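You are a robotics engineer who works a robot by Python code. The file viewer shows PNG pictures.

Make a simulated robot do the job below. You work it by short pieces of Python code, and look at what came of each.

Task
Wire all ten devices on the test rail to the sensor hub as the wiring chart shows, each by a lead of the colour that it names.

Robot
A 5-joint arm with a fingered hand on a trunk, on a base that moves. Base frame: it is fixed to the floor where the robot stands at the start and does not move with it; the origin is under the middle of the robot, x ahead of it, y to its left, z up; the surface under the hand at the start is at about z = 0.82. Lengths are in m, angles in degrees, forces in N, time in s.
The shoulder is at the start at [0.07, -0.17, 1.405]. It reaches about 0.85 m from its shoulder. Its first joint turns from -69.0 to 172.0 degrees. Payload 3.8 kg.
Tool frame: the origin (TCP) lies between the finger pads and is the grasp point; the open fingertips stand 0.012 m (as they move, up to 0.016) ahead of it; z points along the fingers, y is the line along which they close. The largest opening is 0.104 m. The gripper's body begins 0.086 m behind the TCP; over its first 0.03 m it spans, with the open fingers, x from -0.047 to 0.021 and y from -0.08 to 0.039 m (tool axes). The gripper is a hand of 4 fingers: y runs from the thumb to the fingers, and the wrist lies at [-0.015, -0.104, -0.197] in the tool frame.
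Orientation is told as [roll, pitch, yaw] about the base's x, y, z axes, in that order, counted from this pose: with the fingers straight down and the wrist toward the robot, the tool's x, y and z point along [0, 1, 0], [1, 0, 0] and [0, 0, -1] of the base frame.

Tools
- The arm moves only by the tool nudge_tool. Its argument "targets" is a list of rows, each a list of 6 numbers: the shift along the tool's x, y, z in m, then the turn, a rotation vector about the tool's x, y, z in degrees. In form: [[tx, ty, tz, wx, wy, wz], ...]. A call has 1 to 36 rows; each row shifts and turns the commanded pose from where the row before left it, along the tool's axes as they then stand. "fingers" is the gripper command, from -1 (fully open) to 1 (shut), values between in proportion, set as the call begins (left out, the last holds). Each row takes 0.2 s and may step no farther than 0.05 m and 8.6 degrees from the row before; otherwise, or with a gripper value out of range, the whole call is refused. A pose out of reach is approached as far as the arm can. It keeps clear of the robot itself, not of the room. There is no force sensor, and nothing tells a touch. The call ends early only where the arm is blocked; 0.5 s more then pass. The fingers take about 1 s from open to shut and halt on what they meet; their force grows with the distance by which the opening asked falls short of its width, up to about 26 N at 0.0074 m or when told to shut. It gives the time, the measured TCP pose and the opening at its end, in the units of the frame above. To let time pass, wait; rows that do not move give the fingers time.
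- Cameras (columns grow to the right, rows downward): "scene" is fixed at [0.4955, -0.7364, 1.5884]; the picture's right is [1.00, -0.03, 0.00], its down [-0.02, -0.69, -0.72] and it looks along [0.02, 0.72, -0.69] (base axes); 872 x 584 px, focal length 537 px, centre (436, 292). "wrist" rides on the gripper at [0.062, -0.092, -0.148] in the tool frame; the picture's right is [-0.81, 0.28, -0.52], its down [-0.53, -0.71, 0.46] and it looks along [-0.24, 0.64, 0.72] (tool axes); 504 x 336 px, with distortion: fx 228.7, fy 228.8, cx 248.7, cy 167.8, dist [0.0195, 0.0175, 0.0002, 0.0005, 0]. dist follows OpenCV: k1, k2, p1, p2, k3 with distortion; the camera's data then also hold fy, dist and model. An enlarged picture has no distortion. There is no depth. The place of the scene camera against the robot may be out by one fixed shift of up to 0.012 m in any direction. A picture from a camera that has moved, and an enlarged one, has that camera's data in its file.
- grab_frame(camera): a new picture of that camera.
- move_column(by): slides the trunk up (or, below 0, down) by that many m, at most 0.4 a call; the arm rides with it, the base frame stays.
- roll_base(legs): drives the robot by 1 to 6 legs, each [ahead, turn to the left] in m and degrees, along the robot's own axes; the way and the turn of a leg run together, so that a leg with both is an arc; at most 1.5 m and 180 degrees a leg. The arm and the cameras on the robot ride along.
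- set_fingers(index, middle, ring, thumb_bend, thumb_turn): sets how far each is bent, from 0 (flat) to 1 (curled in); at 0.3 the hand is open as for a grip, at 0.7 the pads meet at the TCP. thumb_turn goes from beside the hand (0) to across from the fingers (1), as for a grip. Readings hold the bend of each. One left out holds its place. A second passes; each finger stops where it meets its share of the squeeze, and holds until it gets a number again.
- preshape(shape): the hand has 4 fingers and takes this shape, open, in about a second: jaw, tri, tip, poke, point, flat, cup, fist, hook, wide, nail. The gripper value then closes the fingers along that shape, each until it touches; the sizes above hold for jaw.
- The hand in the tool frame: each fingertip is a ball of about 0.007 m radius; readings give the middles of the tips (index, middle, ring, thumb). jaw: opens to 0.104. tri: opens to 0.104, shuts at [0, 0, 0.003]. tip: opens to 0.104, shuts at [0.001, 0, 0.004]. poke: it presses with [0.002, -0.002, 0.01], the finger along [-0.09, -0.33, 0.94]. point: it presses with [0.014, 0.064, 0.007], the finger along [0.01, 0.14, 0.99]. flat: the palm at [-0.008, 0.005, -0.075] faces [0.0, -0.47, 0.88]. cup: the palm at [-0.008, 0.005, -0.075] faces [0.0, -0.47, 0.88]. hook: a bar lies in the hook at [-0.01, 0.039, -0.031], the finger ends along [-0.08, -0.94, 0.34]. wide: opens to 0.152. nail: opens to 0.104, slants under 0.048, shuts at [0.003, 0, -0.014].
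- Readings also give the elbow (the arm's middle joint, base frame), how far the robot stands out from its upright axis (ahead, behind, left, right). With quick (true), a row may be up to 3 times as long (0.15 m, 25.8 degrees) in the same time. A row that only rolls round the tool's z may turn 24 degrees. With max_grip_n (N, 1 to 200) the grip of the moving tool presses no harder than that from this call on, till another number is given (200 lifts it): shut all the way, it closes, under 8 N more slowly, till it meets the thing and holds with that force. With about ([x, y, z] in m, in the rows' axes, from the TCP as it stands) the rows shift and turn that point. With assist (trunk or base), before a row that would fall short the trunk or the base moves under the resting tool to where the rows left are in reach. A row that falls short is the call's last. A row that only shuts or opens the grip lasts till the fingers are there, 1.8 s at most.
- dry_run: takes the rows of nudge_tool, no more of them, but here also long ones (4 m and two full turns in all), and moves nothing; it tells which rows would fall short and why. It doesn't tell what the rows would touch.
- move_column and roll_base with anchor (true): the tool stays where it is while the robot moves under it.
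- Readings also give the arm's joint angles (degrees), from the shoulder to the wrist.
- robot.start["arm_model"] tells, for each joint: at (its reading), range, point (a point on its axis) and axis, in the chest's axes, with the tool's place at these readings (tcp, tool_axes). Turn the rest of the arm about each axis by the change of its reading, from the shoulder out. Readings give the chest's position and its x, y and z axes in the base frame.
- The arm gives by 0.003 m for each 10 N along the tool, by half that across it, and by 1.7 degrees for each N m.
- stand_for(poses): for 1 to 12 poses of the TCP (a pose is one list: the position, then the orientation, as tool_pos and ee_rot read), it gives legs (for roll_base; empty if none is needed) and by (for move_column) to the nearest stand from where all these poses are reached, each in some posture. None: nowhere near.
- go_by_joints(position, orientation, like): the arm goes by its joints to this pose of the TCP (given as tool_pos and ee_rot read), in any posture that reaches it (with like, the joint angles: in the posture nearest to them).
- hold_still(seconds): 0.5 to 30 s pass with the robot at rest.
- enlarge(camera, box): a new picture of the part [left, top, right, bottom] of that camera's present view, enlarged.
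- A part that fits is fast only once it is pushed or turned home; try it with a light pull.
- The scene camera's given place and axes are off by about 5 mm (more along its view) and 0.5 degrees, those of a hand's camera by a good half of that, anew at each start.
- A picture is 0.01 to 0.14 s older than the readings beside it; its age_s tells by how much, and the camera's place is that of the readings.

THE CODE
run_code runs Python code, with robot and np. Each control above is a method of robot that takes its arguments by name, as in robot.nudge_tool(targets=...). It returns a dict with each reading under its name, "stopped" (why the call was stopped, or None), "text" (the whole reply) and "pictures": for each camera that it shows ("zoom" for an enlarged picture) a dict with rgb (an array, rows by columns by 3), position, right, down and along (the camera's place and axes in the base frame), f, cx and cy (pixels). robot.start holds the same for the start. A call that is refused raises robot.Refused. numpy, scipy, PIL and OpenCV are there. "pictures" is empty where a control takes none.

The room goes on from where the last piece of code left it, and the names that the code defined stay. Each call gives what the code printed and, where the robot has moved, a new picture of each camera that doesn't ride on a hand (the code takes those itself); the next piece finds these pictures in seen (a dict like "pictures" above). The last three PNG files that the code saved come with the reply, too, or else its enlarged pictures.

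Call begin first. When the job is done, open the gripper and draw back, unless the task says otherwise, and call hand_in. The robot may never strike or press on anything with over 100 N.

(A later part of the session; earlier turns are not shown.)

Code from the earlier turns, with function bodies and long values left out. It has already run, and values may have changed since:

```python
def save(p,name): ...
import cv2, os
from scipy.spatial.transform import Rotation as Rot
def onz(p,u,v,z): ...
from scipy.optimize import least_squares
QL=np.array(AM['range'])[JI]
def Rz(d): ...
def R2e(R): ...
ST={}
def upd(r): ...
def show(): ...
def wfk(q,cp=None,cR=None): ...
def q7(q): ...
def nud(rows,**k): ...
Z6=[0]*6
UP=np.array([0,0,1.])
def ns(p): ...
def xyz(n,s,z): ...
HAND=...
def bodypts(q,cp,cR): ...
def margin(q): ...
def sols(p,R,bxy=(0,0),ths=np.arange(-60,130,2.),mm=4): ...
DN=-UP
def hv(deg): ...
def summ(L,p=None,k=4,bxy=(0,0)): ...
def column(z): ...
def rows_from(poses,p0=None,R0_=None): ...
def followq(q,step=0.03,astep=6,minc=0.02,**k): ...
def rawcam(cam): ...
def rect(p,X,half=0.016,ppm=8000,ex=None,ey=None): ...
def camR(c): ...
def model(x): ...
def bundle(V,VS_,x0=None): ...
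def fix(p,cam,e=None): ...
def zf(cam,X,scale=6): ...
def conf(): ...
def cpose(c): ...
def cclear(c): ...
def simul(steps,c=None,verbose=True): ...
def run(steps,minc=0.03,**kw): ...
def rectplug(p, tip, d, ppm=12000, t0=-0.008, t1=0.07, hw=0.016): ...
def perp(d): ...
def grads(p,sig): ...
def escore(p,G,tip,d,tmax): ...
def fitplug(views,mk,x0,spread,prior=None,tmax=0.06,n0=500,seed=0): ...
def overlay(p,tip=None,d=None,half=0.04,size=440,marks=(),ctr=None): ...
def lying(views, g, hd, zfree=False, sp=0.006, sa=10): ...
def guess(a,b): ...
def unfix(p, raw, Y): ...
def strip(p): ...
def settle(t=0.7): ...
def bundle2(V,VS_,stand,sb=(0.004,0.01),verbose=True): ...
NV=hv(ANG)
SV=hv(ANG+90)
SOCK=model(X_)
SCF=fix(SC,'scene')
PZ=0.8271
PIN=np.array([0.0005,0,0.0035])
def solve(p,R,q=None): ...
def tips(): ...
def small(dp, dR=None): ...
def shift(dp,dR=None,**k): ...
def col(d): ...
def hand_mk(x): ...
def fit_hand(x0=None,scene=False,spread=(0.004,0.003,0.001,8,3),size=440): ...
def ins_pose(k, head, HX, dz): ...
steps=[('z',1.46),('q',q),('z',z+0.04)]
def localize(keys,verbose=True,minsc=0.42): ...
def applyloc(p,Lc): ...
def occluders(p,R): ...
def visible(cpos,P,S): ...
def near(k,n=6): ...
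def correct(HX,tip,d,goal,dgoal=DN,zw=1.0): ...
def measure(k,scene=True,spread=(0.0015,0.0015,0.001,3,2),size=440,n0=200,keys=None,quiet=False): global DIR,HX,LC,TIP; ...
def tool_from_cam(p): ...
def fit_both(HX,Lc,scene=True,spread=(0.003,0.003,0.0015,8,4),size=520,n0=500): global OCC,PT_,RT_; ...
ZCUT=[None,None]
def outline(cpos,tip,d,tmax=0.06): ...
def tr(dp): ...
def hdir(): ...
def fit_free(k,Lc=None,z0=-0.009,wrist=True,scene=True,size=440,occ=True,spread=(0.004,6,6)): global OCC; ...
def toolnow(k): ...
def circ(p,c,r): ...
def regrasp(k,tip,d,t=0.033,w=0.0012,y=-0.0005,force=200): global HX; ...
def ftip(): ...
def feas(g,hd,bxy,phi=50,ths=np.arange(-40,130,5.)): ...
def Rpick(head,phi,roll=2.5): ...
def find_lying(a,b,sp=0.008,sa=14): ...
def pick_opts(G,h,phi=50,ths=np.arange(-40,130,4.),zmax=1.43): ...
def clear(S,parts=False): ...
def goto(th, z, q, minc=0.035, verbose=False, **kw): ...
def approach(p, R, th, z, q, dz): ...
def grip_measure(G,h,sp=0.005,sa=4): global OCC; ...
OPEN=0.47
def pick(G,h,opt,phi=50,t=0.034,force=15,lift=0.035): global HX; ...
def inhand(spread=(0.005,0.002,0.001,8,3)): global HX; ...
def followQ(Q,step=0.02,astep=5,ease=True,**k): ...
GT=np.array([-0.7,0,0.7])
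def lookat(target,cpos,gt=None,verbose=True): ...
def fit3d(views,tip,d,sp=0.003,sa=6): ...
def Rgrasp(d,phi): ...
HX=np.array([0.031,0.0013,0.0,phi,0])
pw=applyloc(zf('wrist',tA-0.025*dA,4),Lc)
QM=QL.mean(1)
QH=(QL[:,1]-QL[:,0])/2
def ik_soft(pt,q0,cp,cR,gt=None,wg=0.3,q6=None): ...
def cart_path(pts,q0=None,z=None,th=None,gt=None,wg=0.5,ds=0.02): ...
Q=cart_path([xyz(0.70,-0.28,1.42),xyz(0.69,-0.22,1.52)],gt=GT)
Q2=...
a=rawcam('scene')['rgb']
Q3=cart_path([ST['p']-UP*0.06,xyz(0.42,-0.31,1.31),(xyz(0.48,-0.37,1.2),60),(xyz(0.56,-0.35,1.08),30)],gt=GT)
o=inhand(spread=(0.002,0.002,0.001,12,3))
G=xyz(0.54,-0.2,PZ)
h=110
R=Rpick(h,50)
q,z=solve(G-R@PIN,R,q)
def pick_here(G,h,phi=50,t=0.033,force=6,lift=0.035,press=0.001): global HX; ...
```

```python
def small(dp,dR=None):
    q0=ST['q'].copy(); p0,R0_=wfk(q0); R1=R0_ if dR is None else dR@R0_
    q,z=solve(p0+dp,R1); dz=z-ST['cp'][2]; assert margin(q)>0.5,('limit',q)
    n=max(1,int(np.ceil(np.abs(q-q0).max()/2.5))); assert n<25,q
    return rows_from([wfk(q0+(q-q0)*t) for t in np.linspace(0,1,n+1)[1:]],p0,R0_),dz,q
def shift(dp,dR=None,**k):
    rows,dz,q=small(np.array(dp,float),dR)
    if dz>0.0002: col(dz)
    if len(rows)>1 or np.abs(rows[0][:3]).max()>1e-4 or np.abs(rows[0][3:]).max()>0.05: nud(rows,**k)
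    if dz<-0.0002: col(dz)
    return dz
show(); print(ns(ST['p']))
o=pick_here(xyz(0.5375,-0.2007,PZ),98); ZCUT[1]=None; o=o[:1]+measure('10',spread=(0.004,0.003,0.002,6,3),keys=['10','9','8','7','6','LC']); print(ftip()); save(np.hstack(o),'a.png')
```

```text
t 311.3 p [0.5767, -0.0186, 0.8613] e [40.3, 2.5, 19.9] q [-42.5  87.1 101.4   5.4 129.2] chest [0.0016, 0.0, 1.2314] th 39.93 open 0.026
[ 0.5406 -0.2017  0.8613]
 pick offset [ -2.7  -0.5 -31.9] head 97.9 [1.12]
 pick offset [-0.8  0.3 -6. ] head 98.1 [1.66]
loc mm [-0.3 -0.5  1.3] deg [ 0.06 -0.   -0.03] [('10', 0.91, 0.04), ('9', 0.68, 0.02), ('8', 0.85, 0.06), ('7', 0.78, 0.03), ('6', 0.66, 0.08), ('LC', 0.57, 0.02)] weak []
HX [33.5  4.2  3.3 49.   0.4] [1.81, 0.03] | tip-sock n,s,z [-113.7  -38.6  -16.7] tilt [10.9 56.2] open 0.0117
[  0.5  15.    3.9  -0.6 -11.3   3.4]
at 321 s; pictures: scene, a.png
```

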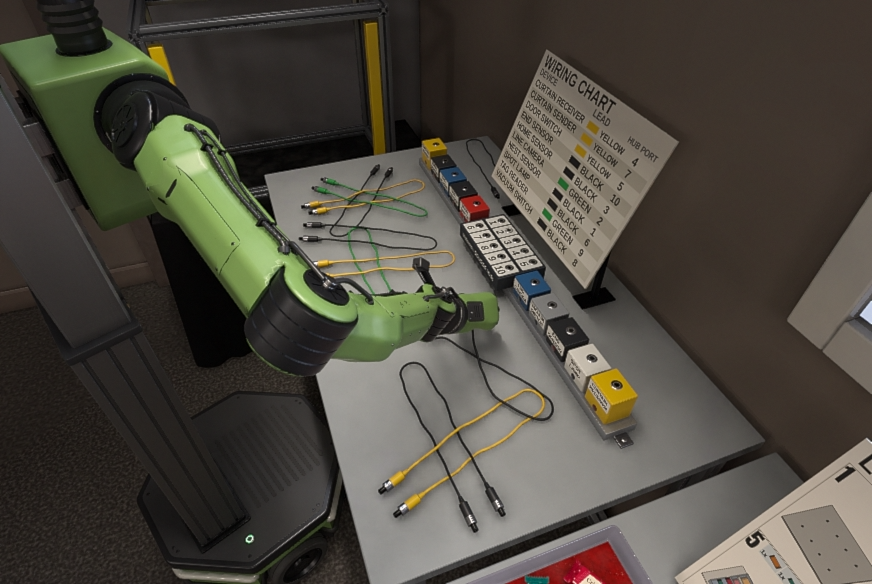

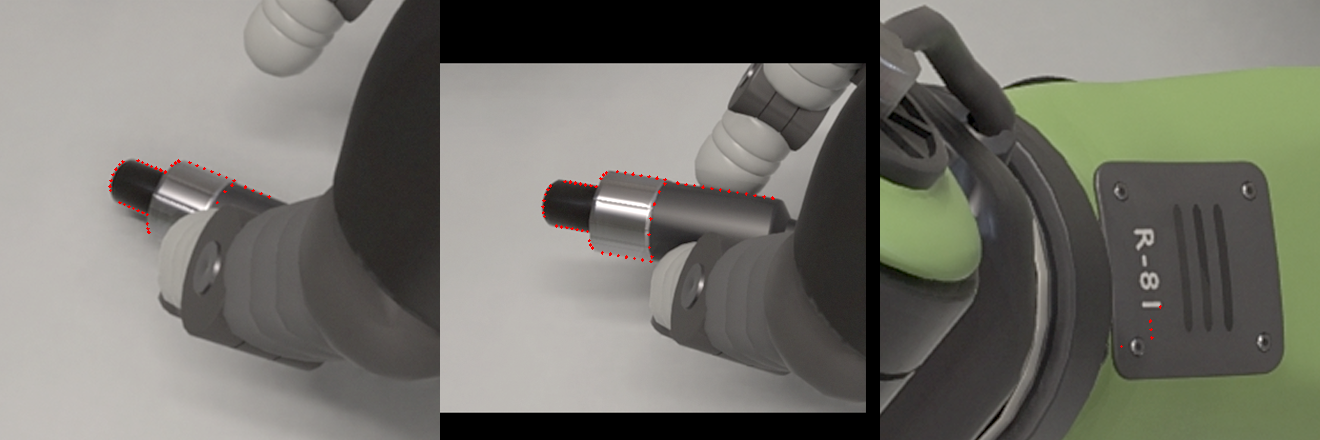

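```python
def plugpts(q,cp,cR):
    p,R=wfk(q,cp,cR); a,d=hand_mk(HX); return np.array([np.r_[p+R@(a-t*d),0.008] for t in(0.004,0.02)])
def arm_path(qa,qb,cp,cR,bulge=0.0,n=24):
    pa,pb=wfk(qa,cp,cR)[0],wfk(qb,cp,cR)[0]; Q=[]; dq=np.zeros(5)
    for t in np.linspace(0,1,n+1)[1:]:
        ql=qa+(qb-qa)*t; pt=pa+(pb-pa)*t+UP*bulge*4*t*(1-t)
        f=lambda x:np.r_[(wfk(ql+x,cp,cR)[0]-pt)*[40,40,100],x*0.04,(x-dq)*0.05*(t<0.999),np.maximum(np.abs(ql+x-QM)-(QH-3),0)*2]
        dq=least_squares(f,dq,method='lm').x if t<0.999 else np.zeros(5); Q.append(ql+dq)
    return Q
def ins_opts(k,heads,ths,dz=0.0):
    out=[]
    for hd in heads:
        p,R=ins_pose(k,hd,HX,dz)
        for th,z,q,g in sols(p,R,ST['cp'][:2],ths=ths,mm=6):
            cp=np.r_[ST['cp'][:2],z-0.012]; S=bodypts(q,cp,Rz(th)); c=clear(S)
            if z<1.41 and z>1.18 and c[len(HAND):].min()>0.025 and 0.9<g<5: out.append(dict(hd=hd,th=th,z=z,q=q,g=g,c=c[2:len(HAND)].min()))
    return out
def showopts(L):
    for o in L: print('   hd %d th %.0f z %.3f'%(o['hd'],o['th'],o['z']),np.round(o['q']),'g %.1f handclear %.3f'%(o['g'],o['c']))
def carry(k,hd,th,anchor=None,above=0.035,go=True,over=0.075,frac=None,qhint=None):
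    L=ins_opts(k,[hd],[th]); assert L,'no posture'; o=L[0] if qhint is None else min(L,key=lambda o:np.abs(o['q']-qhint).max()); bxy=ST['cp'][:2]; qa=ST['q'].copy(); th0=ST['th']
    zc=min(1.48,max(ST['cp'][2]+0.92-ST['p'][2],o['z']+over)); best=None
    for fr in ([0.] if abs(th-th0)<1.5 else [0,0.25,0.5,0.75,1.] if frac is None else [frac]):
      for bulge in(0,0.04,0.08):
        cp=np.r_[bxy,zc]; Q=[qa]+arm_path(qa,o['q'],cp,Rz(th),bulge); i=int(round(fr*(len(Q)-1)))
        C=[(q,th0) for q in Q[:i+1]]+[(Q[i],t) for t in np.linspace(th0,th,10)]+[(q,th) for q in Q[i:]]
        P=np.array([wfk(q,cp,Rz(t))[0] for q,t in C]); mc=min(clear(np.vstack([bodypts(q,cp,Rz(t)),plugpts(q,cp,Rz(t))])).min() for q,t in C)
        far=0 if anchor is None else np.linalg.norm(P-anchor,axis=1).max(); ln=np.linalg.norm(np.diff(P,axis=0),axis=1).sum()
        cost=ln+3*max(far-0.45,0)+30*max(0.028-mc,0)+3*max(0.3-ns(P)[:,0].min(),0)
        if best is None or cost<best[0]: best=(cost,fr,i,Q,mc,far,ln,P)
        if mc>0.028: break
    cost,fr,i,Q,mc,far,ln,P=best; print(' carry: zc %.3f turn at %.2f clear %.3f far %.2f len %.2f'%(zc,fr,mc,far,ln),np.round(ns(P[::7]),2).tolist()); assert mc>0.012
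    if not go: return
    if abs(zc-ST['cp'][2])>0.003: column(zc)
    if i>0: followQ(Q[1:i+1],step=0.025,astep=6)
    if abs(th-th0)>=1.5: r=upd(robot.roll_base(legs=[[0,float(th-th0)]])); assert not r['stopped']
    p,R=ins_pose(k,hd,HX,0); q,z=solve(p,R,o['q']); rest=np.array(Q[i+1:] if i<len(Q)-1 else [Q[-1]]); rest=rest+(q-o['q'])*np.linspace(0,1,len(rest)+1)[1:,None]
    followQ(list(rest),step=0.025,astep=6); column(z+above); settle(0.5); show()
HX=np.array([0.033,0.002,0.002,49,0.4])
showopts(ins_opts('ES',[-40,-30,-20],[ST['th'],45,50]))
carry('ES',-30,45,anchor=xyz(0.38,-0.23,0.83)); o=measure('ES',spread=(0.003,0.003,0.002,8,4)); save(np.hstack(o),'a.png')
```

```text
hd -40 th 40 z 1.205 [-35.  98. 101. -25.  45.] g 1.8 handclear 0.025
   hd -40 th 45 z 1.277 [-30.  79.  94. -23.  28.] g 1.2 handclear 0.025
   hd -30 th 40 z 1.220 [-32.  92.  95. -11.  33.] g 1.6 handclear 0.025
   hd -30 th 45 z 1.294 [-30.  77.  88.  -8.  20.] g 1.4 handclear 0.025
   hd -30 th 50 z 1.374 [-26.  63.  74.  -0.   8.] g 1.3 handclear 0.025
   hd -20 th 40 z 1.225 [-32.  90.  89.   4.  26.] g 1.6 handclear 0.025
   hd -20 th 45 z 1.292 [-32.  78.  82.   7.  17.] g 1.7 handclear 0.025
   hd -20 th 50 z 1.353 [-30.  68.  72.  12.   9.] g 1.7 handclear 0.025
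 carry: zc 1.369 turn at 0.00 clear 0.068 far 0.36 len 0.27 [[0.54, -0.2, 0.98], [0.55, -0.17, 0.98], [0.57, -0.17, 0.98], [0.61, -0.22, 0.99], [0.65, -0.28, 0.99], [0.68, -0.33, 1.0]]
t 330.9 p [0.7482, -0.1008, 0.9582] e [-48.7, 0.4, 78.7] q [-30.2  76.6  87.1  -7.2  20. ] chest [0.0003, 0.0006, 1.3346] th 45.08 open 0.0117
loc mm [ 2.1  0.2 -0.5] deg [ 0.   -0.01 -0.03] [('ES', 0.93, 0.03), ('VS', 0.54, 0.01), ('SL', 1.12, 0.03), ('LC', 0.69, 0.01)] weak []
HX [32.2  3.   2.1 60.3 -1.3] [1.16, 1.05] | tip-sock n,s,z [-6.2 -0.2 36.9] tilt [-10.8   4.3] open 0.0117
at 331 s; pictures: scene, a.png
```

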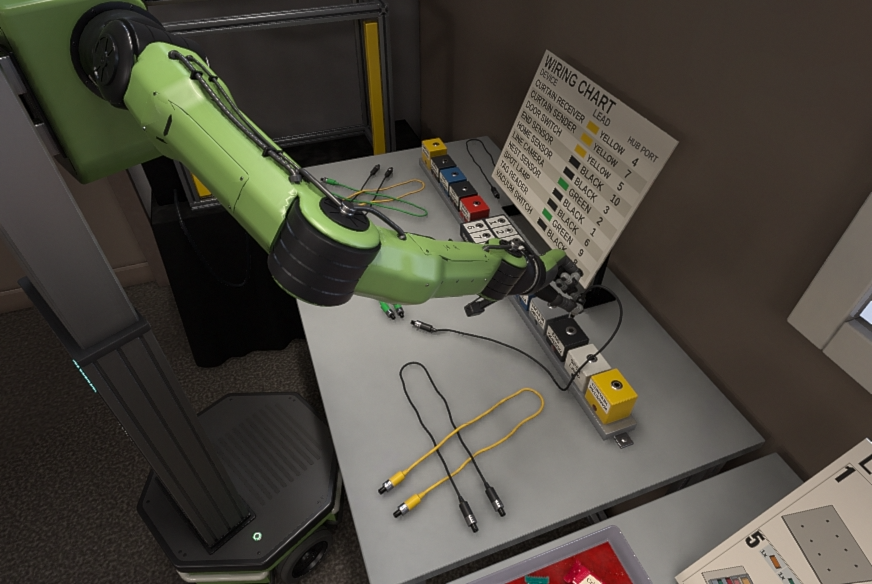

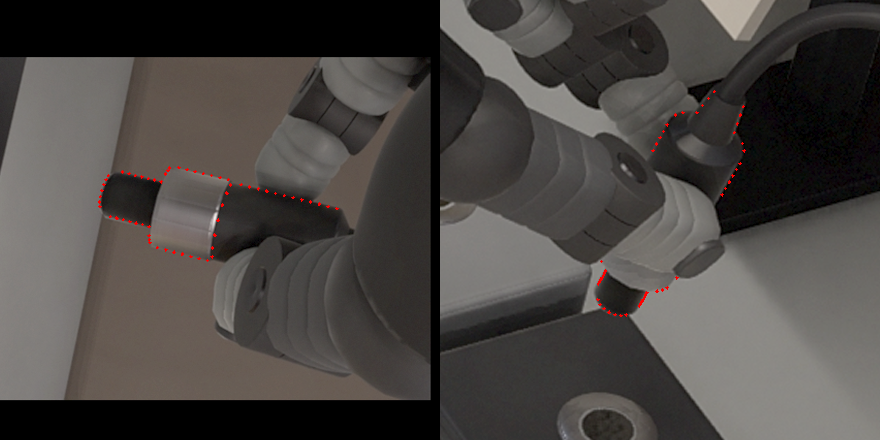

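```python
def align(k,height=0.0055,scene=True,keys=None,maxit=4):
    ZCUT[1]=SOCK[k][2]+0.001; o=[]
    for i in range(maxit):
        e=ns(TIP-SOCK[k]); tl=np.degrees(np.linalg.norm(DIR[:2]))
        if np.linalg.norm(e[:2])<0.0007 and tl<1.6 and e[2]<height+0.003: break
        if e[2]<height+0.003 and tl<1.6 and np.linalg.norm(e[:2])<0.0025: tr(-(TIP-SOCK[k])*[1,1,0]); settle(0.5)
        else: correct(HX,TIP,DIR,SOCK[k]+UP*(height if tl<6 else max(height,0.012)))
        o=measure(k,scene=scene,quiet=True,keys=keys,spread=(0.0015,0.0015,0.0015,3,2))
    return o
nud([Z6],fingers=1,max_grip_n=11)
o=align('ES'); z0=(TIP-SOCK['ES'])[2]
col(-z0-0.0095); settle(0.5); o+=measure('ES',quiet=True,spread=(0.003,0.002,0.001,4,4)); print(ftip())
save(np.hstack(o),'a.png')
```

```text
HX [33.1  3.3  2.8 61.2  1.3] [1.23, 0.58] | tip-sock n,s,z [ 0.9  2.  11.4] tilt [-0.3  2.6] open 0.0111
HX [32.5  2.5  2.4 60.2 -0.4] [1.2, 0.76] | tip-sock n,s,z [-0.3 -0.8  6.2] tilt [ 0.7 -1.6] open 0.0135
HX [32.5  2.5  2.4 60.1 -0.4] [1.19, 0.74] | tip-sock n,s,z [1.  0.1 5.9] tilt [ 0.1 -0.3] open 0.0135
HX [32.5  2.6  2.5 59.9 -0.5] [1.16, 0.74] | tip-sock n,s,z [0.5 0.1 5.4] tilt [ 0.3 -0.4] open 0.0135
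HX [29.4  0.6  2.7 65.1 -4.3] [0.08, 0.15] | tip-sock n,s,z [-4.9 -1.  -6.8] tilt [-5.4 -3.2] open 0.0
[ 0.5  7.3  3.9  0.4 -5.6  3.2]
at 342 s; pictures: scene, a.png
```

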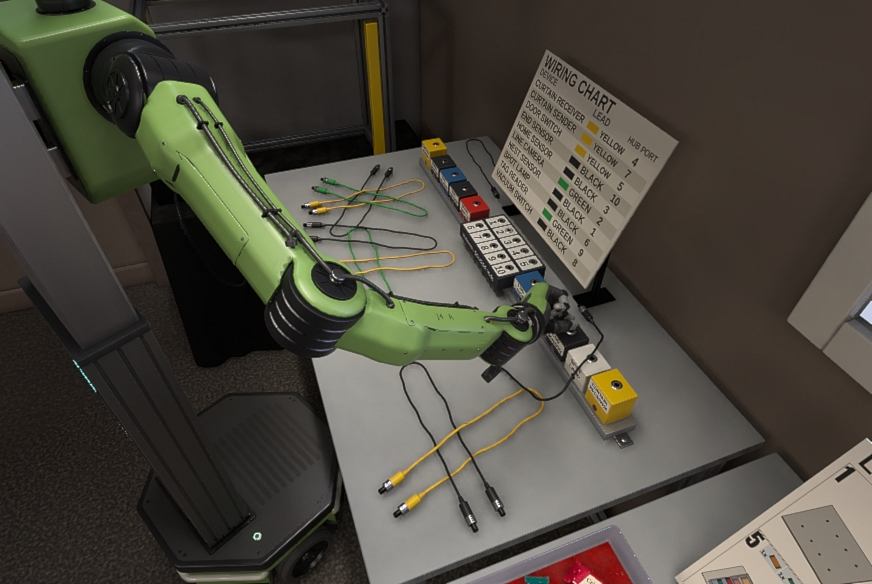

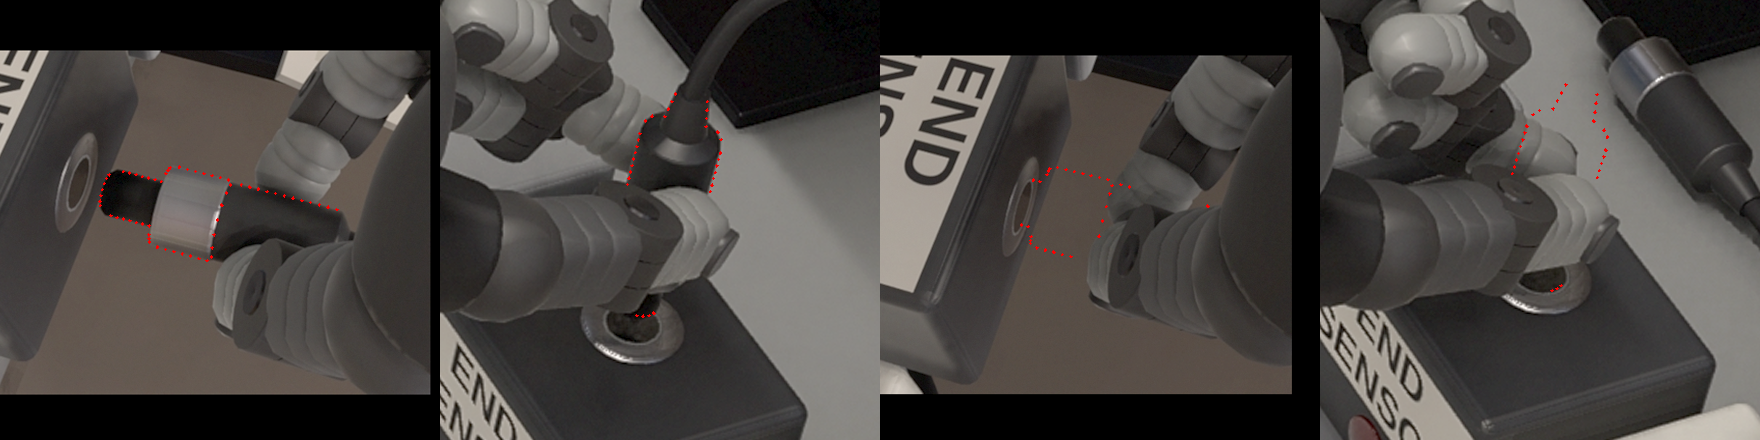

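```python
nud([Z6]*2,fingers=0.62); col(0.12)
best=[];rng=np.random.default_rng(2)
for i in range(40):
    q0=rng.uniform([-60,20,30,-90,-160],[10,120,130,90,160]); sg=1 if i%2 else -1
    def f(q):
        p,R=wfk(q); v=SCF['position']-p; v/=np.linalg.norm(v); return np.r_[(R[:,1]-sg*v)*3,(p-xyz(0.5,-0.3,1.12))*3]
    s=least_squares(f,q0,bounds=(QL[:,0]+5,QL[:,1]-5),x_scale=10); mc=min(clear(bodypts(ST['q']+(s.x-ST['q'])*t,ST['cp'],ST['cR'])).min() for t in np.linspace(0,1,15))
    if mc>0.06: best.append((s.cost,sg,s.x))
best.sort(key=lambda b:b[0]); print(best[:3])
followq(best[0][2]); settle(0.5)
pt,Rt=tool_from_cam(fix(rawcam('wrist'),'wrist')); ps=zf('scene',pt+Rt@np.array([0,0,-0.04]),4); print(Rt.T@(ps['position']-pt)/np.linalg.norm(ps['position']-pt))
im,_=rect(ps,pt+Rt@np.array([-0.01,0.0,-0.04]),half=0.065,ppm=7000,ex=Rt[:,0],ey=Rt[:,2]); im=np.clip(255*(im/255.)**0.6*1.1,0,255).astype(np.uint8)
f=lambda x,z:(int((x+0.01+0.065)*7000),int((z+0.04+0.065)*7000))
for phi,c in((50,(255,0,0)),(60,(0,0,255))):
    s_,c_=np.sin(np.radians(phi)),np.cos(np.radians(phi)); x0,z0=0.0005-c_*0.0075,0.0035+s_*0.0075
    cv2.line(im,f(x0+s_*0.03,z0+c_*0.03),f(x0-s_*0.09,z0-c_*0.09),c,1)
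cv2.circle(im,f(0.0005,0.0035),3,(0,255,255),-1); save(im,'a.png'); print(ST['r']['fingertips'])
```

```text
[(np.float64(1.3110743155623328e-26), -1, array([ -19.0699,   52.3523,   44.3432,   98.8765, -132.5991])), (np.float64(5.93507441689224e-26), -1, array([ -19.0699,   52.3523,   44.3432,   98.8765, -132.5991])), (np.float64(1.4017638814865115e-23), -1, array([ -19.0699,   52.3523,   44.3432,   98.8765, -132.5991]))]
[-0.0082 -1.      0.0003]
[[0.0005, 0.0166, 0.0041], [-0.0089, -0.0032, -0.0467], [-0.0245, -0.0072, -0.0549], [0.0001, -0.0184, 0.0038]]
at 351 s; pictures: scene, a.png
```

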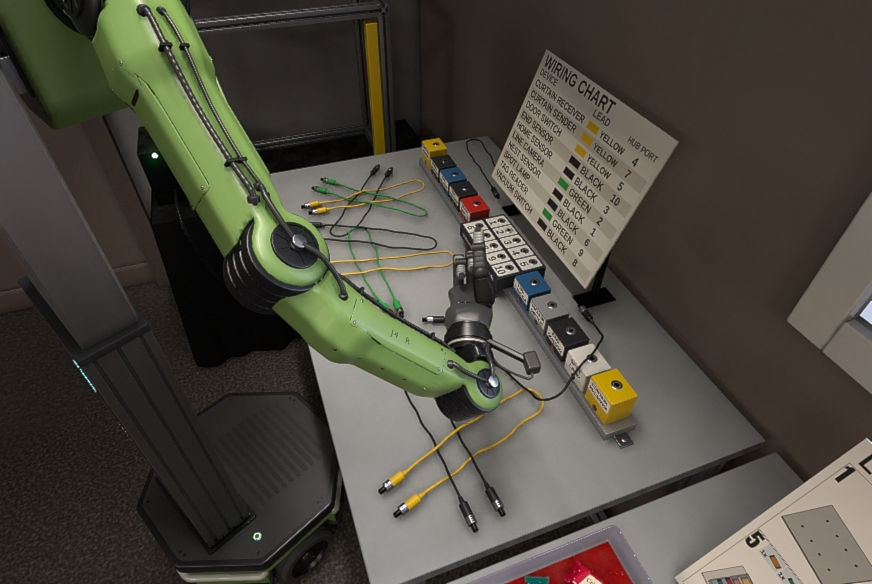

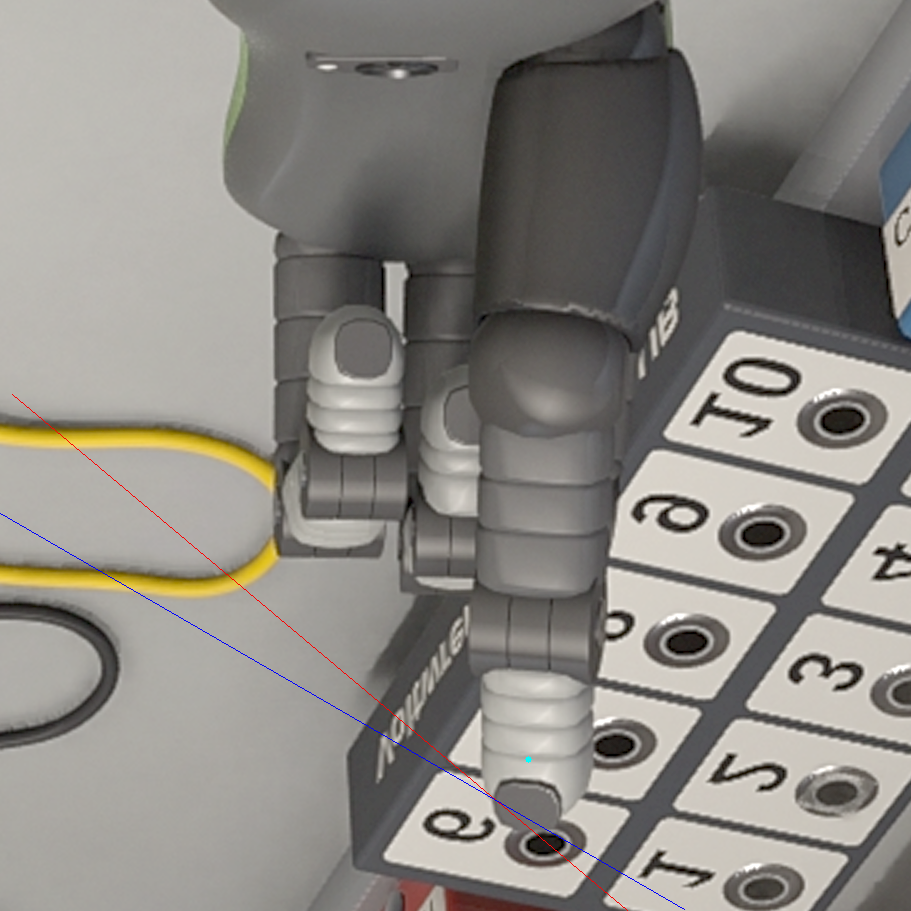

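```python
HAND=np.array([[0.001,0.018,0.004,0.0075],[0.001,-0.018,0.004,0.0085],[0.001,0.025,-0.016,0.010],[0.002,0.031,-0.038,0.011],[0.004,0.029,-0.062,0.012],
 [0.001,-0.030,-0.015,0.011],[0.002,-0.038,-0.030,0.011],[0.003,-0.042,-0.048,0.013],[0.007,-0.038,-0.068,0.016],[0.008,-0.036,-0.09,0.018],[-0.01,0.016,-0.031,0.011],[-0.01,0.0,-0.033,0.009],[-0.028,0.016,-0.036,0.011],[-0.026,-0.002,-0.038,0.009],
 [-0.026,0.022,-0.085,0.019],[0.002,0.022,-0.085,0.02],[-0.012,-0.015,-0.115,0.034],[-0.013,-0.06,-0.145,0.038],[0.066,-0.094,-0.158,0.022],[-0.015,-0.104,-0.197,0.048]])
followq(np.array([-55,100,100,-10,60.])); settle(0.5)
G,h,o=find_lying((580,306),(592,320))
for phi in(45,50,60,70):
    R=Rpick(h,phi); S=np.c_[G-R@PIN+HAND[:,:3]@R.T,HAND[:,3]]; t_,r_,c_,w_=clear(S,True); print(phi,'rail %.3f'%r_.min(),r_.argmin(),'chart %.3f'%c_.min(),c_.argmin())
summ(pick_opts(G,h),k=8)
G2,h2,o2=find_lying((412,322),(433,329)); summ(pick_opts(G2,h2),k=6)
save(np.hstack([o[0],o2[0],overlay(zf('scene',G,3),ctr=G,half=0.13)]),'a.png')
```

```text
plug [ 0.7694 -0.2676  0.8271] head 108.1 [1.47]
45 rail 0.003 17 chart 0.039 8
50 rail 0.008 7 chart 0.034 8
60 rail 0.008 7 chart 0.022 8
70 rail 0.009 7 chart 0.012 8
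   none
plug [ 0.4885 -0.181   0.8271] head 176.0 [1.4]
   th 52 z 1.181 [-59. 103.  77.  63.  98.] g 2.25 arm clear 0.053
   th 56 z 1.203 [-61.  98.  74.  64.  95.] g 2.47 arm clear 0.053
   th 60 z 1.221 [-63.  93.  71.  64.  93.] g 2.67 arm clear 0.053
at 358 s; pictures: scene, a.png
```

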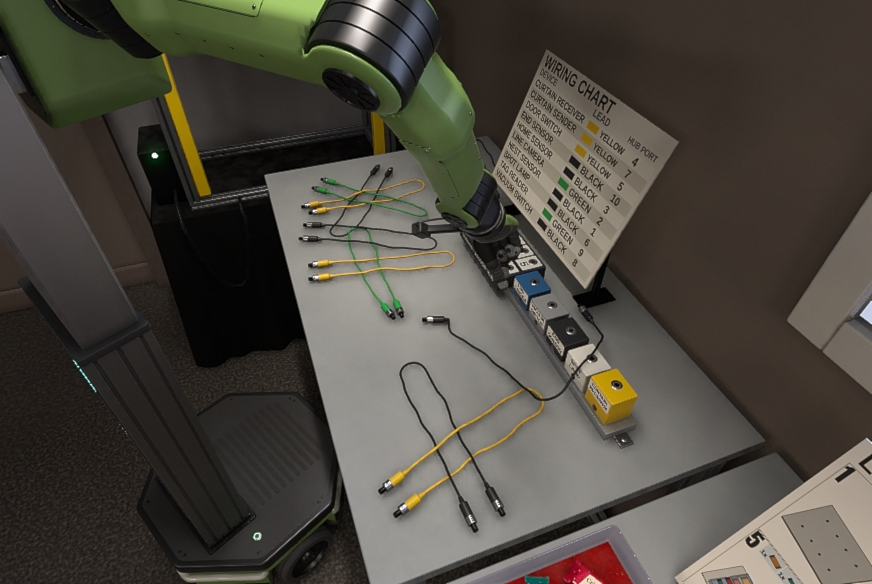

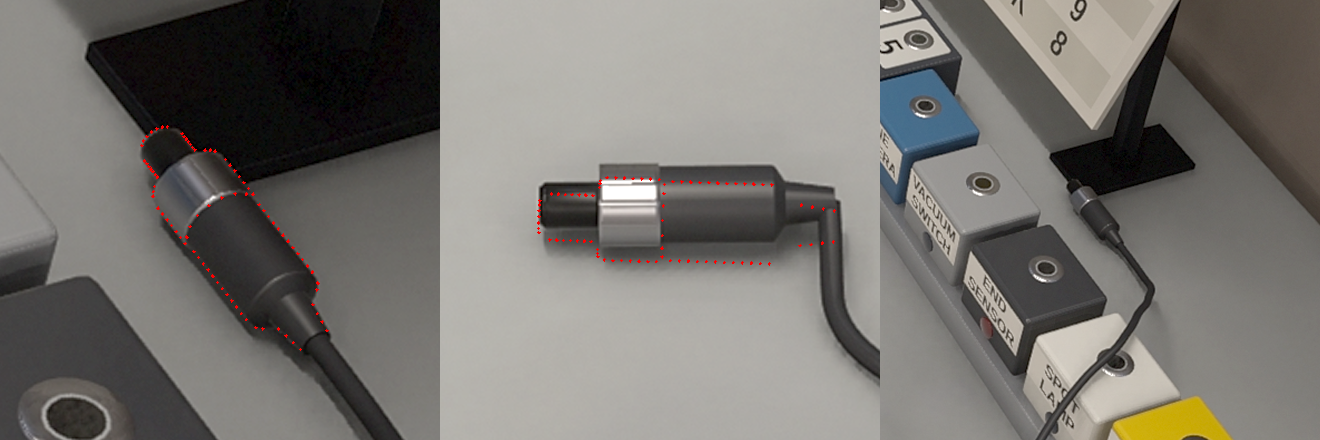

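```python
G,h,o=find_lying((580,306),(592,320))
for phi in(52,58):
    R=Rpick(h,phi)
    for th,z,q,g in sols(G-R@PIN,R,ST['cp'][:2],ths=np.arange(20,80,4.),mm=3):
        S=bodypts(q,np.r_[ST['cp'][:2],z],Rz(th)); print(phi,th,round(z,3),np.round(q),'g %.1f'%g,np.round(clear(S)[[7,16,17,18,19]],3),np.round(clear(S)[20:].min(),3))
c=Rot.from_euler('z',0).as_matrix(); z=zf('scene',G,3)
print([ns(onz(SCF,*uv,0.825)) for uv in((573,296),(584,309),(615,297),(606,286))])
```

```text
plug [ 0.7695 -0.2676  0.8271] head 108.2 [1.46]
[array([ 0.7735, -0.207 ,  0.825 ]), array([ 0.7748, -0.2474,  0.825 ]), array([ 0.8532, -0.2391,  0.825 ]), array([ 0.8544, -0.2043,  0.825 ])]
at 358 s; pictures: 804_zoom.png, 805_zoom.png
```

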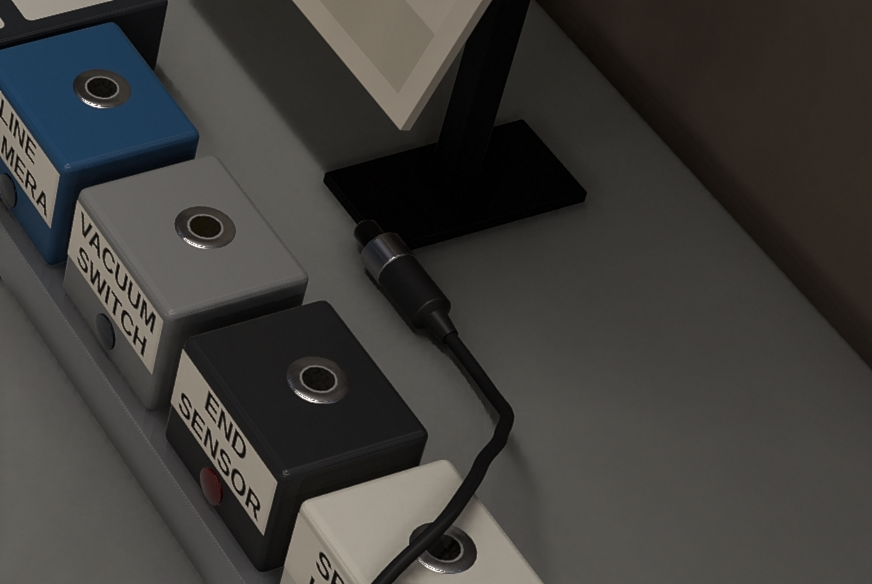

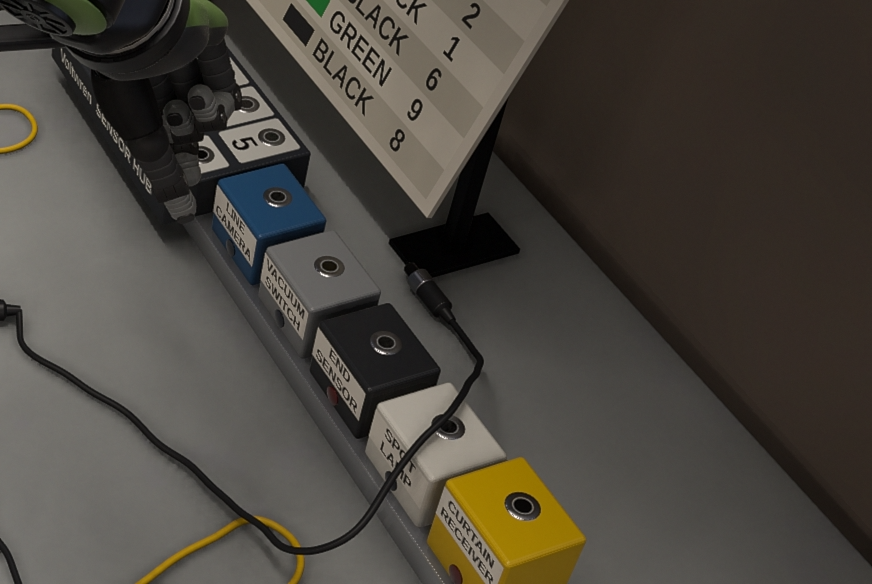

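```python
for hd,d in((45,0.1),(20,0.08),(0,0.09)):
    b=ST['cp'][:2]+hv(hd)[:2]*d; print(hd,d,ns(np.r_[b,0]))
    R=Rpick(h,53)
    for th,z,q,g in sols(G-R@PIN,R,b,ths=np.arange(20,80,4.),mm=3):
        S=bodypts(q,np.r_[b,z],Rz(th)); print('  ',th,round(z,3),np.round(q),'g %.1f'%g,np.round(clear(S)[[7,16,17,18,19]],3),np.round(clear(S)[20:].min(),3))
save(np.zeros((8,8,3),np.uint8),'a.png')
```

```text
45 0.1 [0.0891 0.0436 0.    ]
   56.0 1.191 [-42.  82.  51.  41. 134.] g 2.5 [0.008 0.024 0.018 0.087 0.047] 0.035
   60.0 1.214 [-41.  77.  45.  44. 132.] g 2.8 [0.008 0.024 0.018 0.087 0.047] 0.035
   64.0 1.23 [-40.  73.  37.  48. 130.] g 3.4 [0.008 0.024 0.018 0.087 0.047] 0.035
   68.0 1.24 [-39.  69.  29.  53. 129.] g 4.7 [0.008 0.024 0.018 0.087 0.047] 0.035
   72.0 1.241 [-38.  66.  19.  59. 128.] g 10.0 [0.008 0.024 0.018 0.087 0.047] 0.035
20 0.08 [0.0795 0.0011 0.    ]
   56.0 1.194 [-42.  84.  59.  33. 136.] g 2.3 [0.008 0.024 0.018 0.087 0.047] 0.035
   60.0 1.22 [-41.  78.  53.  35. 133.] g 2.5 [0.008 0.024 0.018 0.087 0.047] 0.035
   64.0 1.243 [-40.  73.  46.  39. 131.] g 2.8 [0.008 0.024 0.018 0.087 0.047] 0.035
   68.0 1.26 [-39.  69.  39.  43. 129.] g 3.4 [0.008 0.024 0.018 0.087 0.047] 0.035
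   72.0 1.271 [-38.  65.  30.  49. 127.] g 4.6 [0.008 0.024 0.018 0.087 0.047] 0.035
   76.0 1.273 [-36.  62.  20.  55. 127.] g 8.3 [0.008 0.024 0.018 0.087 0.047] 0.035
0 0.09 [ 0.0848 -0.0296  0.    ]
   52.0 1.172 [-42.  90.  70.  24. 140.] g 2.0 [0.008 0.024 0.018 0.087 0.047] 0.035
   56.0 1.205 [-42.  84.  66.  26. 136.] g 2.2 [0.008 0.024 0.018 0.087 0.047] 0.035
   60.0 1.234 [-41.  78.  60.  29. 133.] g 2.4 [0.008 0.024 0.018 0.087 0.047] 0.035
   64.0 1.26 [-40.  72.  53.  32. 130.] g 2.6 [0.008 0.024 0.018 0.087 0.047] 0.035
   68.0 1.281 [-39.  68.  46.  36. 127.] g 3.0 [0.008 0.024 0.018 0.087 0.047] 0.035
   72.0 1.298 [-37.  63.  37.  42. 126.] g 3.6 [0.008 0.024 0.018 0.087 0.047] 0.035
   76.0 1.307 [-35.  60.  27.  48. 125.] g 5.4 [0.008 0.024 0.018 0.087 0.047] 0.035
at 358 s; pictures: a.png
```

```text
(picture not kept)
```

```python
nud([Z6],fingers=0.52); column(1.45); followq(np.array([-50,115,120,0,110.]))
r=upd(robot.roll_base(legs=[[0,12-ST['th']],[0.08,0],[0,50]])); show(); print(ns(ST['cp']))
phi=53; R=Rpick(h,phi); Gp=G-0.05*SV+0.008*NV
th,z,q,_=sols(Gp-R@PIN,R,ST['cp'][:2],ths=[ST['th']])[0]; print(z,q)
steps=[('q',q),('z',z+0.10)]; simul(steps); run(steps,minc=0.015); settle(0.5)
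pw=zf('wrist',G,2); save(np.hstack([overlay(pw,G+0.033*hv(h),hv(h),half=0.09,size=600),overlay(zf('scene',G,3),ctr=G+UP*0.03,half=0.13,size=600)]),'a.png')
```

```text
t 366.1 p [0.5812, 0.2058, 1.0623] e [2.1, 1.5, 87.8] q [-52.2 109.3 111.6  -4.5  89.6] chest [0.0776, 0.0152, 1.4493] th 62.06 open 0.0236
[ 0.0784 -0.0104  1.4493]
1.1979075522403222 [-40.997   77.8582  40.0358  46.9486 133.9314]
   q [-40.997  77.858  40.036  46.949 133.931] -> nsz [ 0.778 -0.32   1.081] minclear -0.004
   z 1.298 -> nsz [ 0.778 -0.32   0.93 ] minclear 0.044
Traceback (most recent call last):
  File "code66", line 5, in <module>
    steps=[('q',q),('z',z+0.10)]; simul(steps); run(steps,minc=0.015); settle(0.5)
                                                ~~~^^^^^^^^^^^^^^^^^^
  File "code17", line 39, in run
    mc,_=simul(steps,verbose=False); assert mc>minc,mc
                                            ^^^^^^^
AssertionError: -0.0037325413494226113
at 366 s; pictures: scene
```

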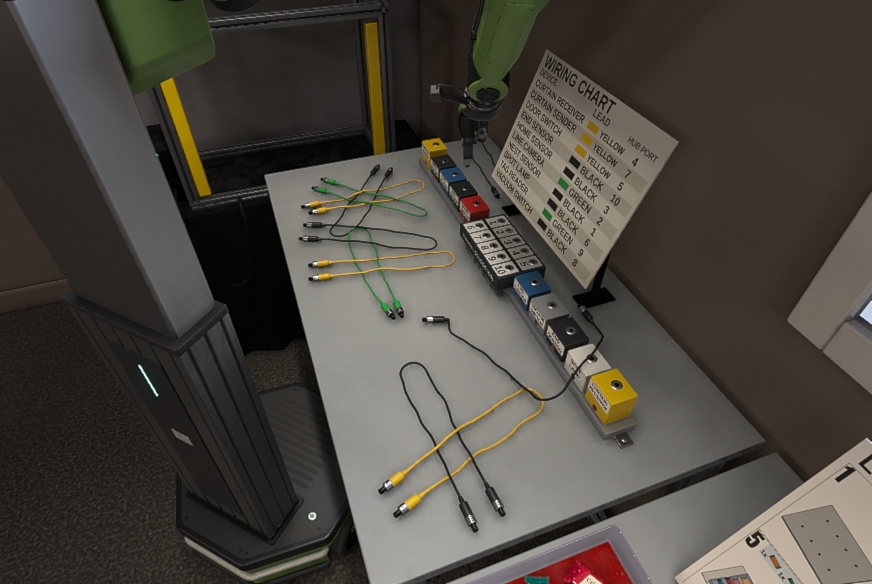

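```python
_followq0=followq
def followq(q,**k):
    q=np.array(q,float)
    for i in range(4):
        r=_followq0(q,**k)
        if r['stopped'] or np.abs(ST['q']-q).max()<2.5: return r
        print('  followq short',np.round(ST['q']),'want',np.round(q))
    p,R=wfk(q); return upd(robot.go_by_joints(position=p.tolist(),orientation=R2e(R).tolist(),like=q7(q)))
def pathclear(Q,z=None,th=None,plug=False):
    cp=np.r_[ST['cp'][:2],ST['cp'][2] if z is None else z]; cR=Rz(ST['th'] if th is None else th)
    return min(clear(np.vstack([bodypts(x,cp,cR)]+([plugpts(x,cp,cR)] if plug else []))).min() for x in Q)
qm=ik_soft(xyz(0.66,-0.30,1.08),(ST['q']+q)/2,ST['cp'],ST['cR']); Q=arm_path(ST['q'],qm,ST['cp'],ST['cR'])+arm_path(qm,q,ST['cp'],ST['cR']); print(qm,pathclear(Q))
assert pathclear(Q)>0.025
followQ(Q); show(); column(z+0.10); settle(0.5)
pw=zf('wrist',G,2); save(np.hstack([overlay(pw,G+0.033*hv(h),hv(h),half=0.09,size=600),overlay(zf('scene',G,3),ctr=G+UP*0.03,half=0.13,size=600)]),'a.png')
```

```text
[-56.5086  83.4271  43.8488  70.6021 115.6948] 0.04929913679615057
t 373.3 p [0.8395, -0.0544, 1.0786] e [36.8, 2.4, 18.0] q [-41.   77.7  40.2  46.5 133.8] chest [0.0783, 0.016, 1.4502] th 62.03 open 0.0236
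at 376 s; pictures: scene, a.png
```

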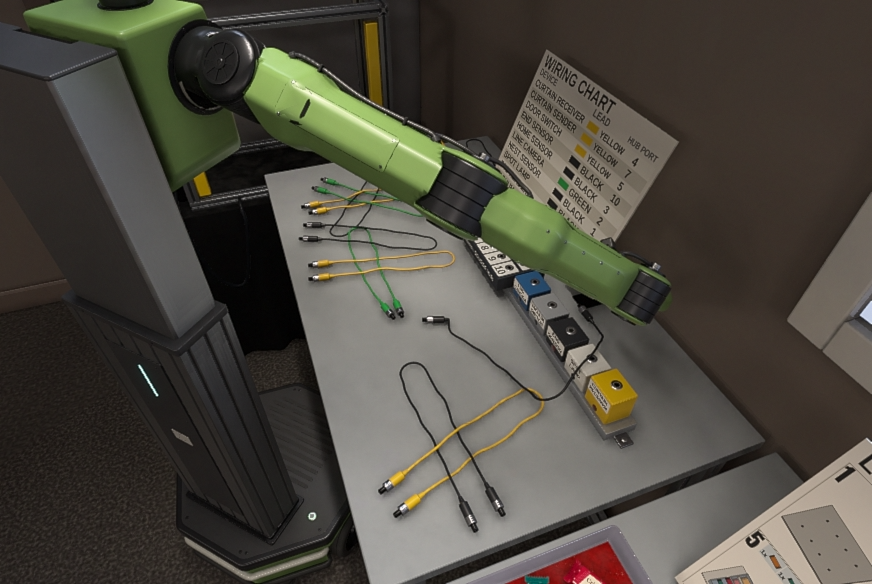

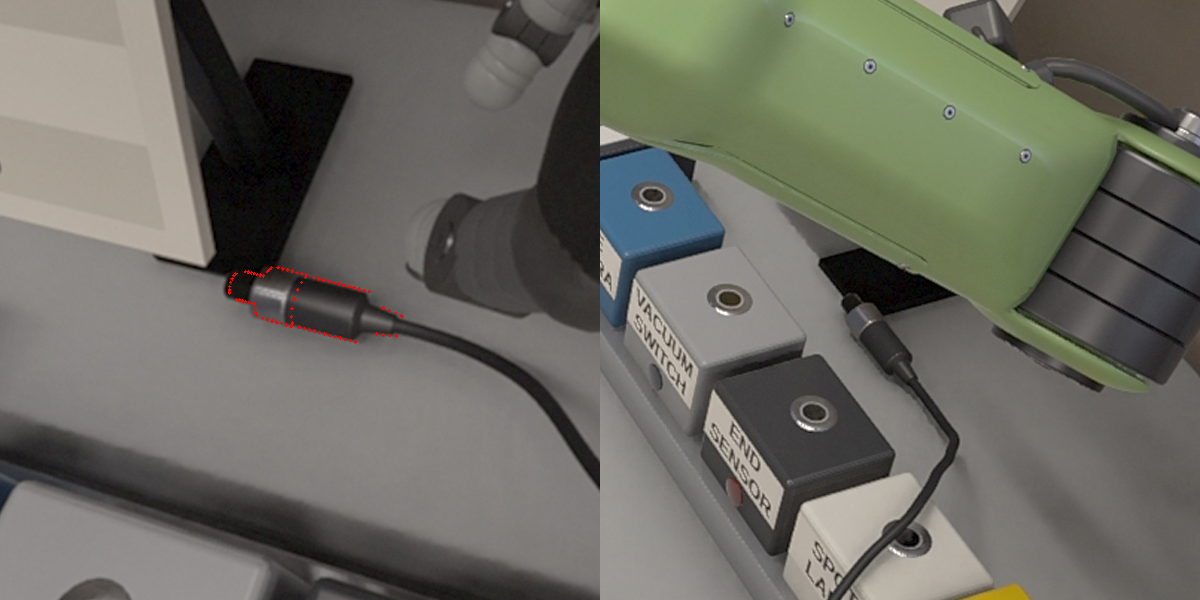

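```python
G,h,s,_=lying([pw],G,h,sp=0.004,sa=3); print(ns(G),h,s)
col(-0.075); dp=(G-(ST['p']+ST['R']@PIN))*[1,1,0]; print(ns(dp),small(dp/2)[1]); shift(dp/2); shift(dp/2); col(-0.008); settle(0.5)
o=pick_here(G,h,phi=53,t=0.034,force=11,lift=0.02,press=0.001); o+=inhand()
shift(-0.03*SV+0.005*UP); shift(-0.03*SV+0.005*NV); col(0.085); settle(0.5); show(); o+=inhand(); save(np.hstack(o),'a.png')
showopts(ins_opts('10',[-15,0],[ST['th'],66,70]))
```

```text
[ 0.7692 -0.2658  0.8271] 108.30260784972268 [1.72]
[-0.0083  0.0513 -0.    ] 0.022143867947175933
 pick offset [ -0.9  -1.2 -14.5] head 107.2 [0.87]
 pick offset [ 1.   0.6 -7.3] head 107.2 [1.04]
HX [33.4  1.1 -1.7 50.5 -4.2] [1.09] open 0.0085 [  0.6  12.1   4.2  -1.2 -13.4   3.5]
t 397.5 p [0.8392, -0.0636, 0.9369] e [37.1, 2.7, 18.3] q [-41.1  77.8  38.1  49.2 134. ] chest [0.0778, 0.0166, 1.3015] th 62.03 open 0.0085
HX [35.5  6.   1.4 55.4 -3.3] [1.4] open 0.0085 [  0.6  12.1   4.2  -1.3 -13.6   2.4]
at 398 s; pictures: scene, a.png
```

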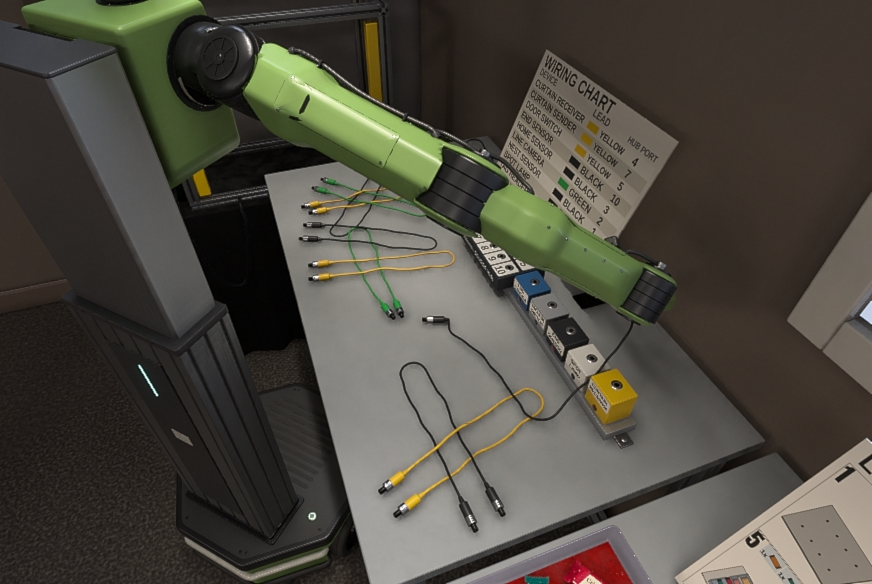

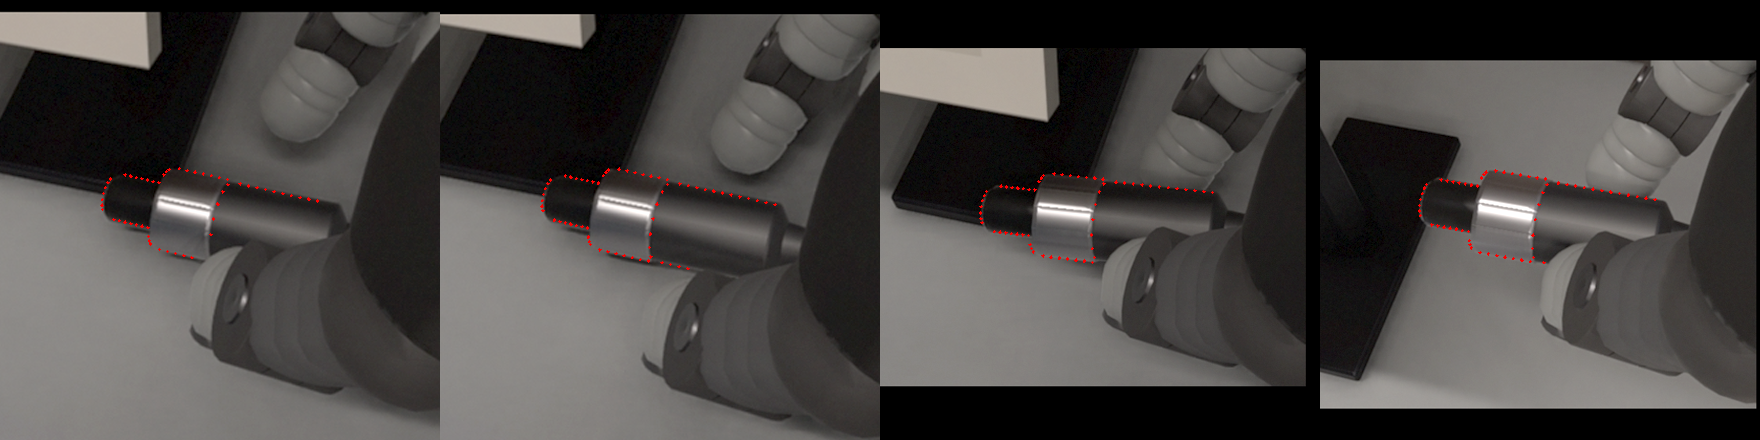

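```python
HX=np.array([0.034,0.0025,-0.0005,54,-3.])
showopts(ins_opts('10',[-15,0,15],np.arange(40,70,4.)))
```

```text
hd 0 th 44 z 1.239 [-32.  75. 118. -11.   1.] g 1.4 handclear 0.009
   hd 0 th 48 z 1.303 [-33.  63. 110.  -5.  -8.] g 1.4 handclear 0.009
   hd 0 th 52 z 1.361 [-33.  54. 100.   2. -15.] g 1.4 handclear 0.009
   hd 15 th 44 z 1.237 [-35.  82. 110.  11.   1.] g 1.7 handclear 0.008
   hd 15 th 48 z 1.285 [-37.  74. 104.  14.  -5.] g 1.8 handclear 0.008
   hd 15 th 52 z 1.327 [-38.  67.  97.  18. -10.] g 1.9 handclear 0.008
   hd 15 th 56 z 1.366 [-39.  61.  90.  22. -14.] g 2.0 handclear 0.008
   hd 15 th 60 z 1.402 [-38.  56.  82.  27. -18.] g 2.1 handclear 0.008
at 398 s; pictures: none, as the robot has not moved
```

```python
col(0.05)
qm=ik_soft(xyz(0.64,-0.30,0.985),ST['q']+np.array([0,0,30,-5,-20]),ST['cp'],ST['cR'],gt=ST['R'].T@DN,wg=0.3); Q=arm_path(ST['q'],qm,ST['cp'],ST['cR']); print(qm,pathclear(Q,plug=True)); assert pathclear(Q,plug=True)>0.02
followQ(Q,step=0.025,astep=6)
carry('10',0,50,anchor=xyz(0.49,-0.2,0.83)); ZCUT[1]=None; o=measure('10',spread=(0.003,0.003,0.002,9,4)); o+=align('10'); save(np.hstack(o),'a.png')
```

```text
[-56.2542  81.3485  43.7472  74.4308 116.4133] 0.027227200360947855
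 carry: zc 1.407 turn at 1.00 clear 0.059 far 0.31 len 0.42 [[0.64, -0.3, 1.04], [0.65, -0.21, 1.02], [0.66, -0.12, 1.0], [0.67, -0.04, 0.99], [0.67, -0.05, 0.98], [0.66, -0.13, 0.98]]
t 413.2 p [0.6619, 0.0861, 0.9444] e [-53.8, -3.0, 108.5] q [-33.6  57.7 104.4  -1.3 -12.2] chest [0.0778, 0.0167, 1.3713] th 50.31 open 0.0073
loc mm [ 0.5  1.  -0.7] deg [-0.02 -0.04 -0.01] [('10', 0.43, 0.03), ('9', 0.53, 0.04), ('5', 1.19, 0.02), ('4', 1.05, 0.04), ('LC', 0.52, 0.02), ('8', 0.66, 0.02)] weak []
HX [34.1  5.9 -0.5 56.3 -1.7] [1.33, 1.25] | tip-sock n,s,z [ 1.6  0.4 32.4] tilt [-2.4  1.4] open 0.0073
HX [33.9  5.4 -1.3 56.9 -1.2] [1.58, 1.17] | tip-sock n,s,z [-0.7 -0.9  5.8] tilt [-0.6  0.6] open 0.0093
HX [34.3  5.3 -0.9 57.   1.1] [1.64, 1.08] | tip-sock n,s,z [-0.6  1.5  5.2] tilt [-0.8  2.8] open 0.0092
HX [33.9  5.3 -1.  56.6 -0. ] [1.54, 1.37] | tip-sock n,s,z [ 0.1 -1.2  6.2] tilt [ 0.5 -1. ] open 0.0089
HX [34.   5.4 -1.  56.5  0.2] [1.57, 1.38] | tip-sock n,s,z [-0.2 -0.1  6. ] tilt [ 0.7 -0.7] open 0.0089
at 422 s; pictures: scene, a.png
```

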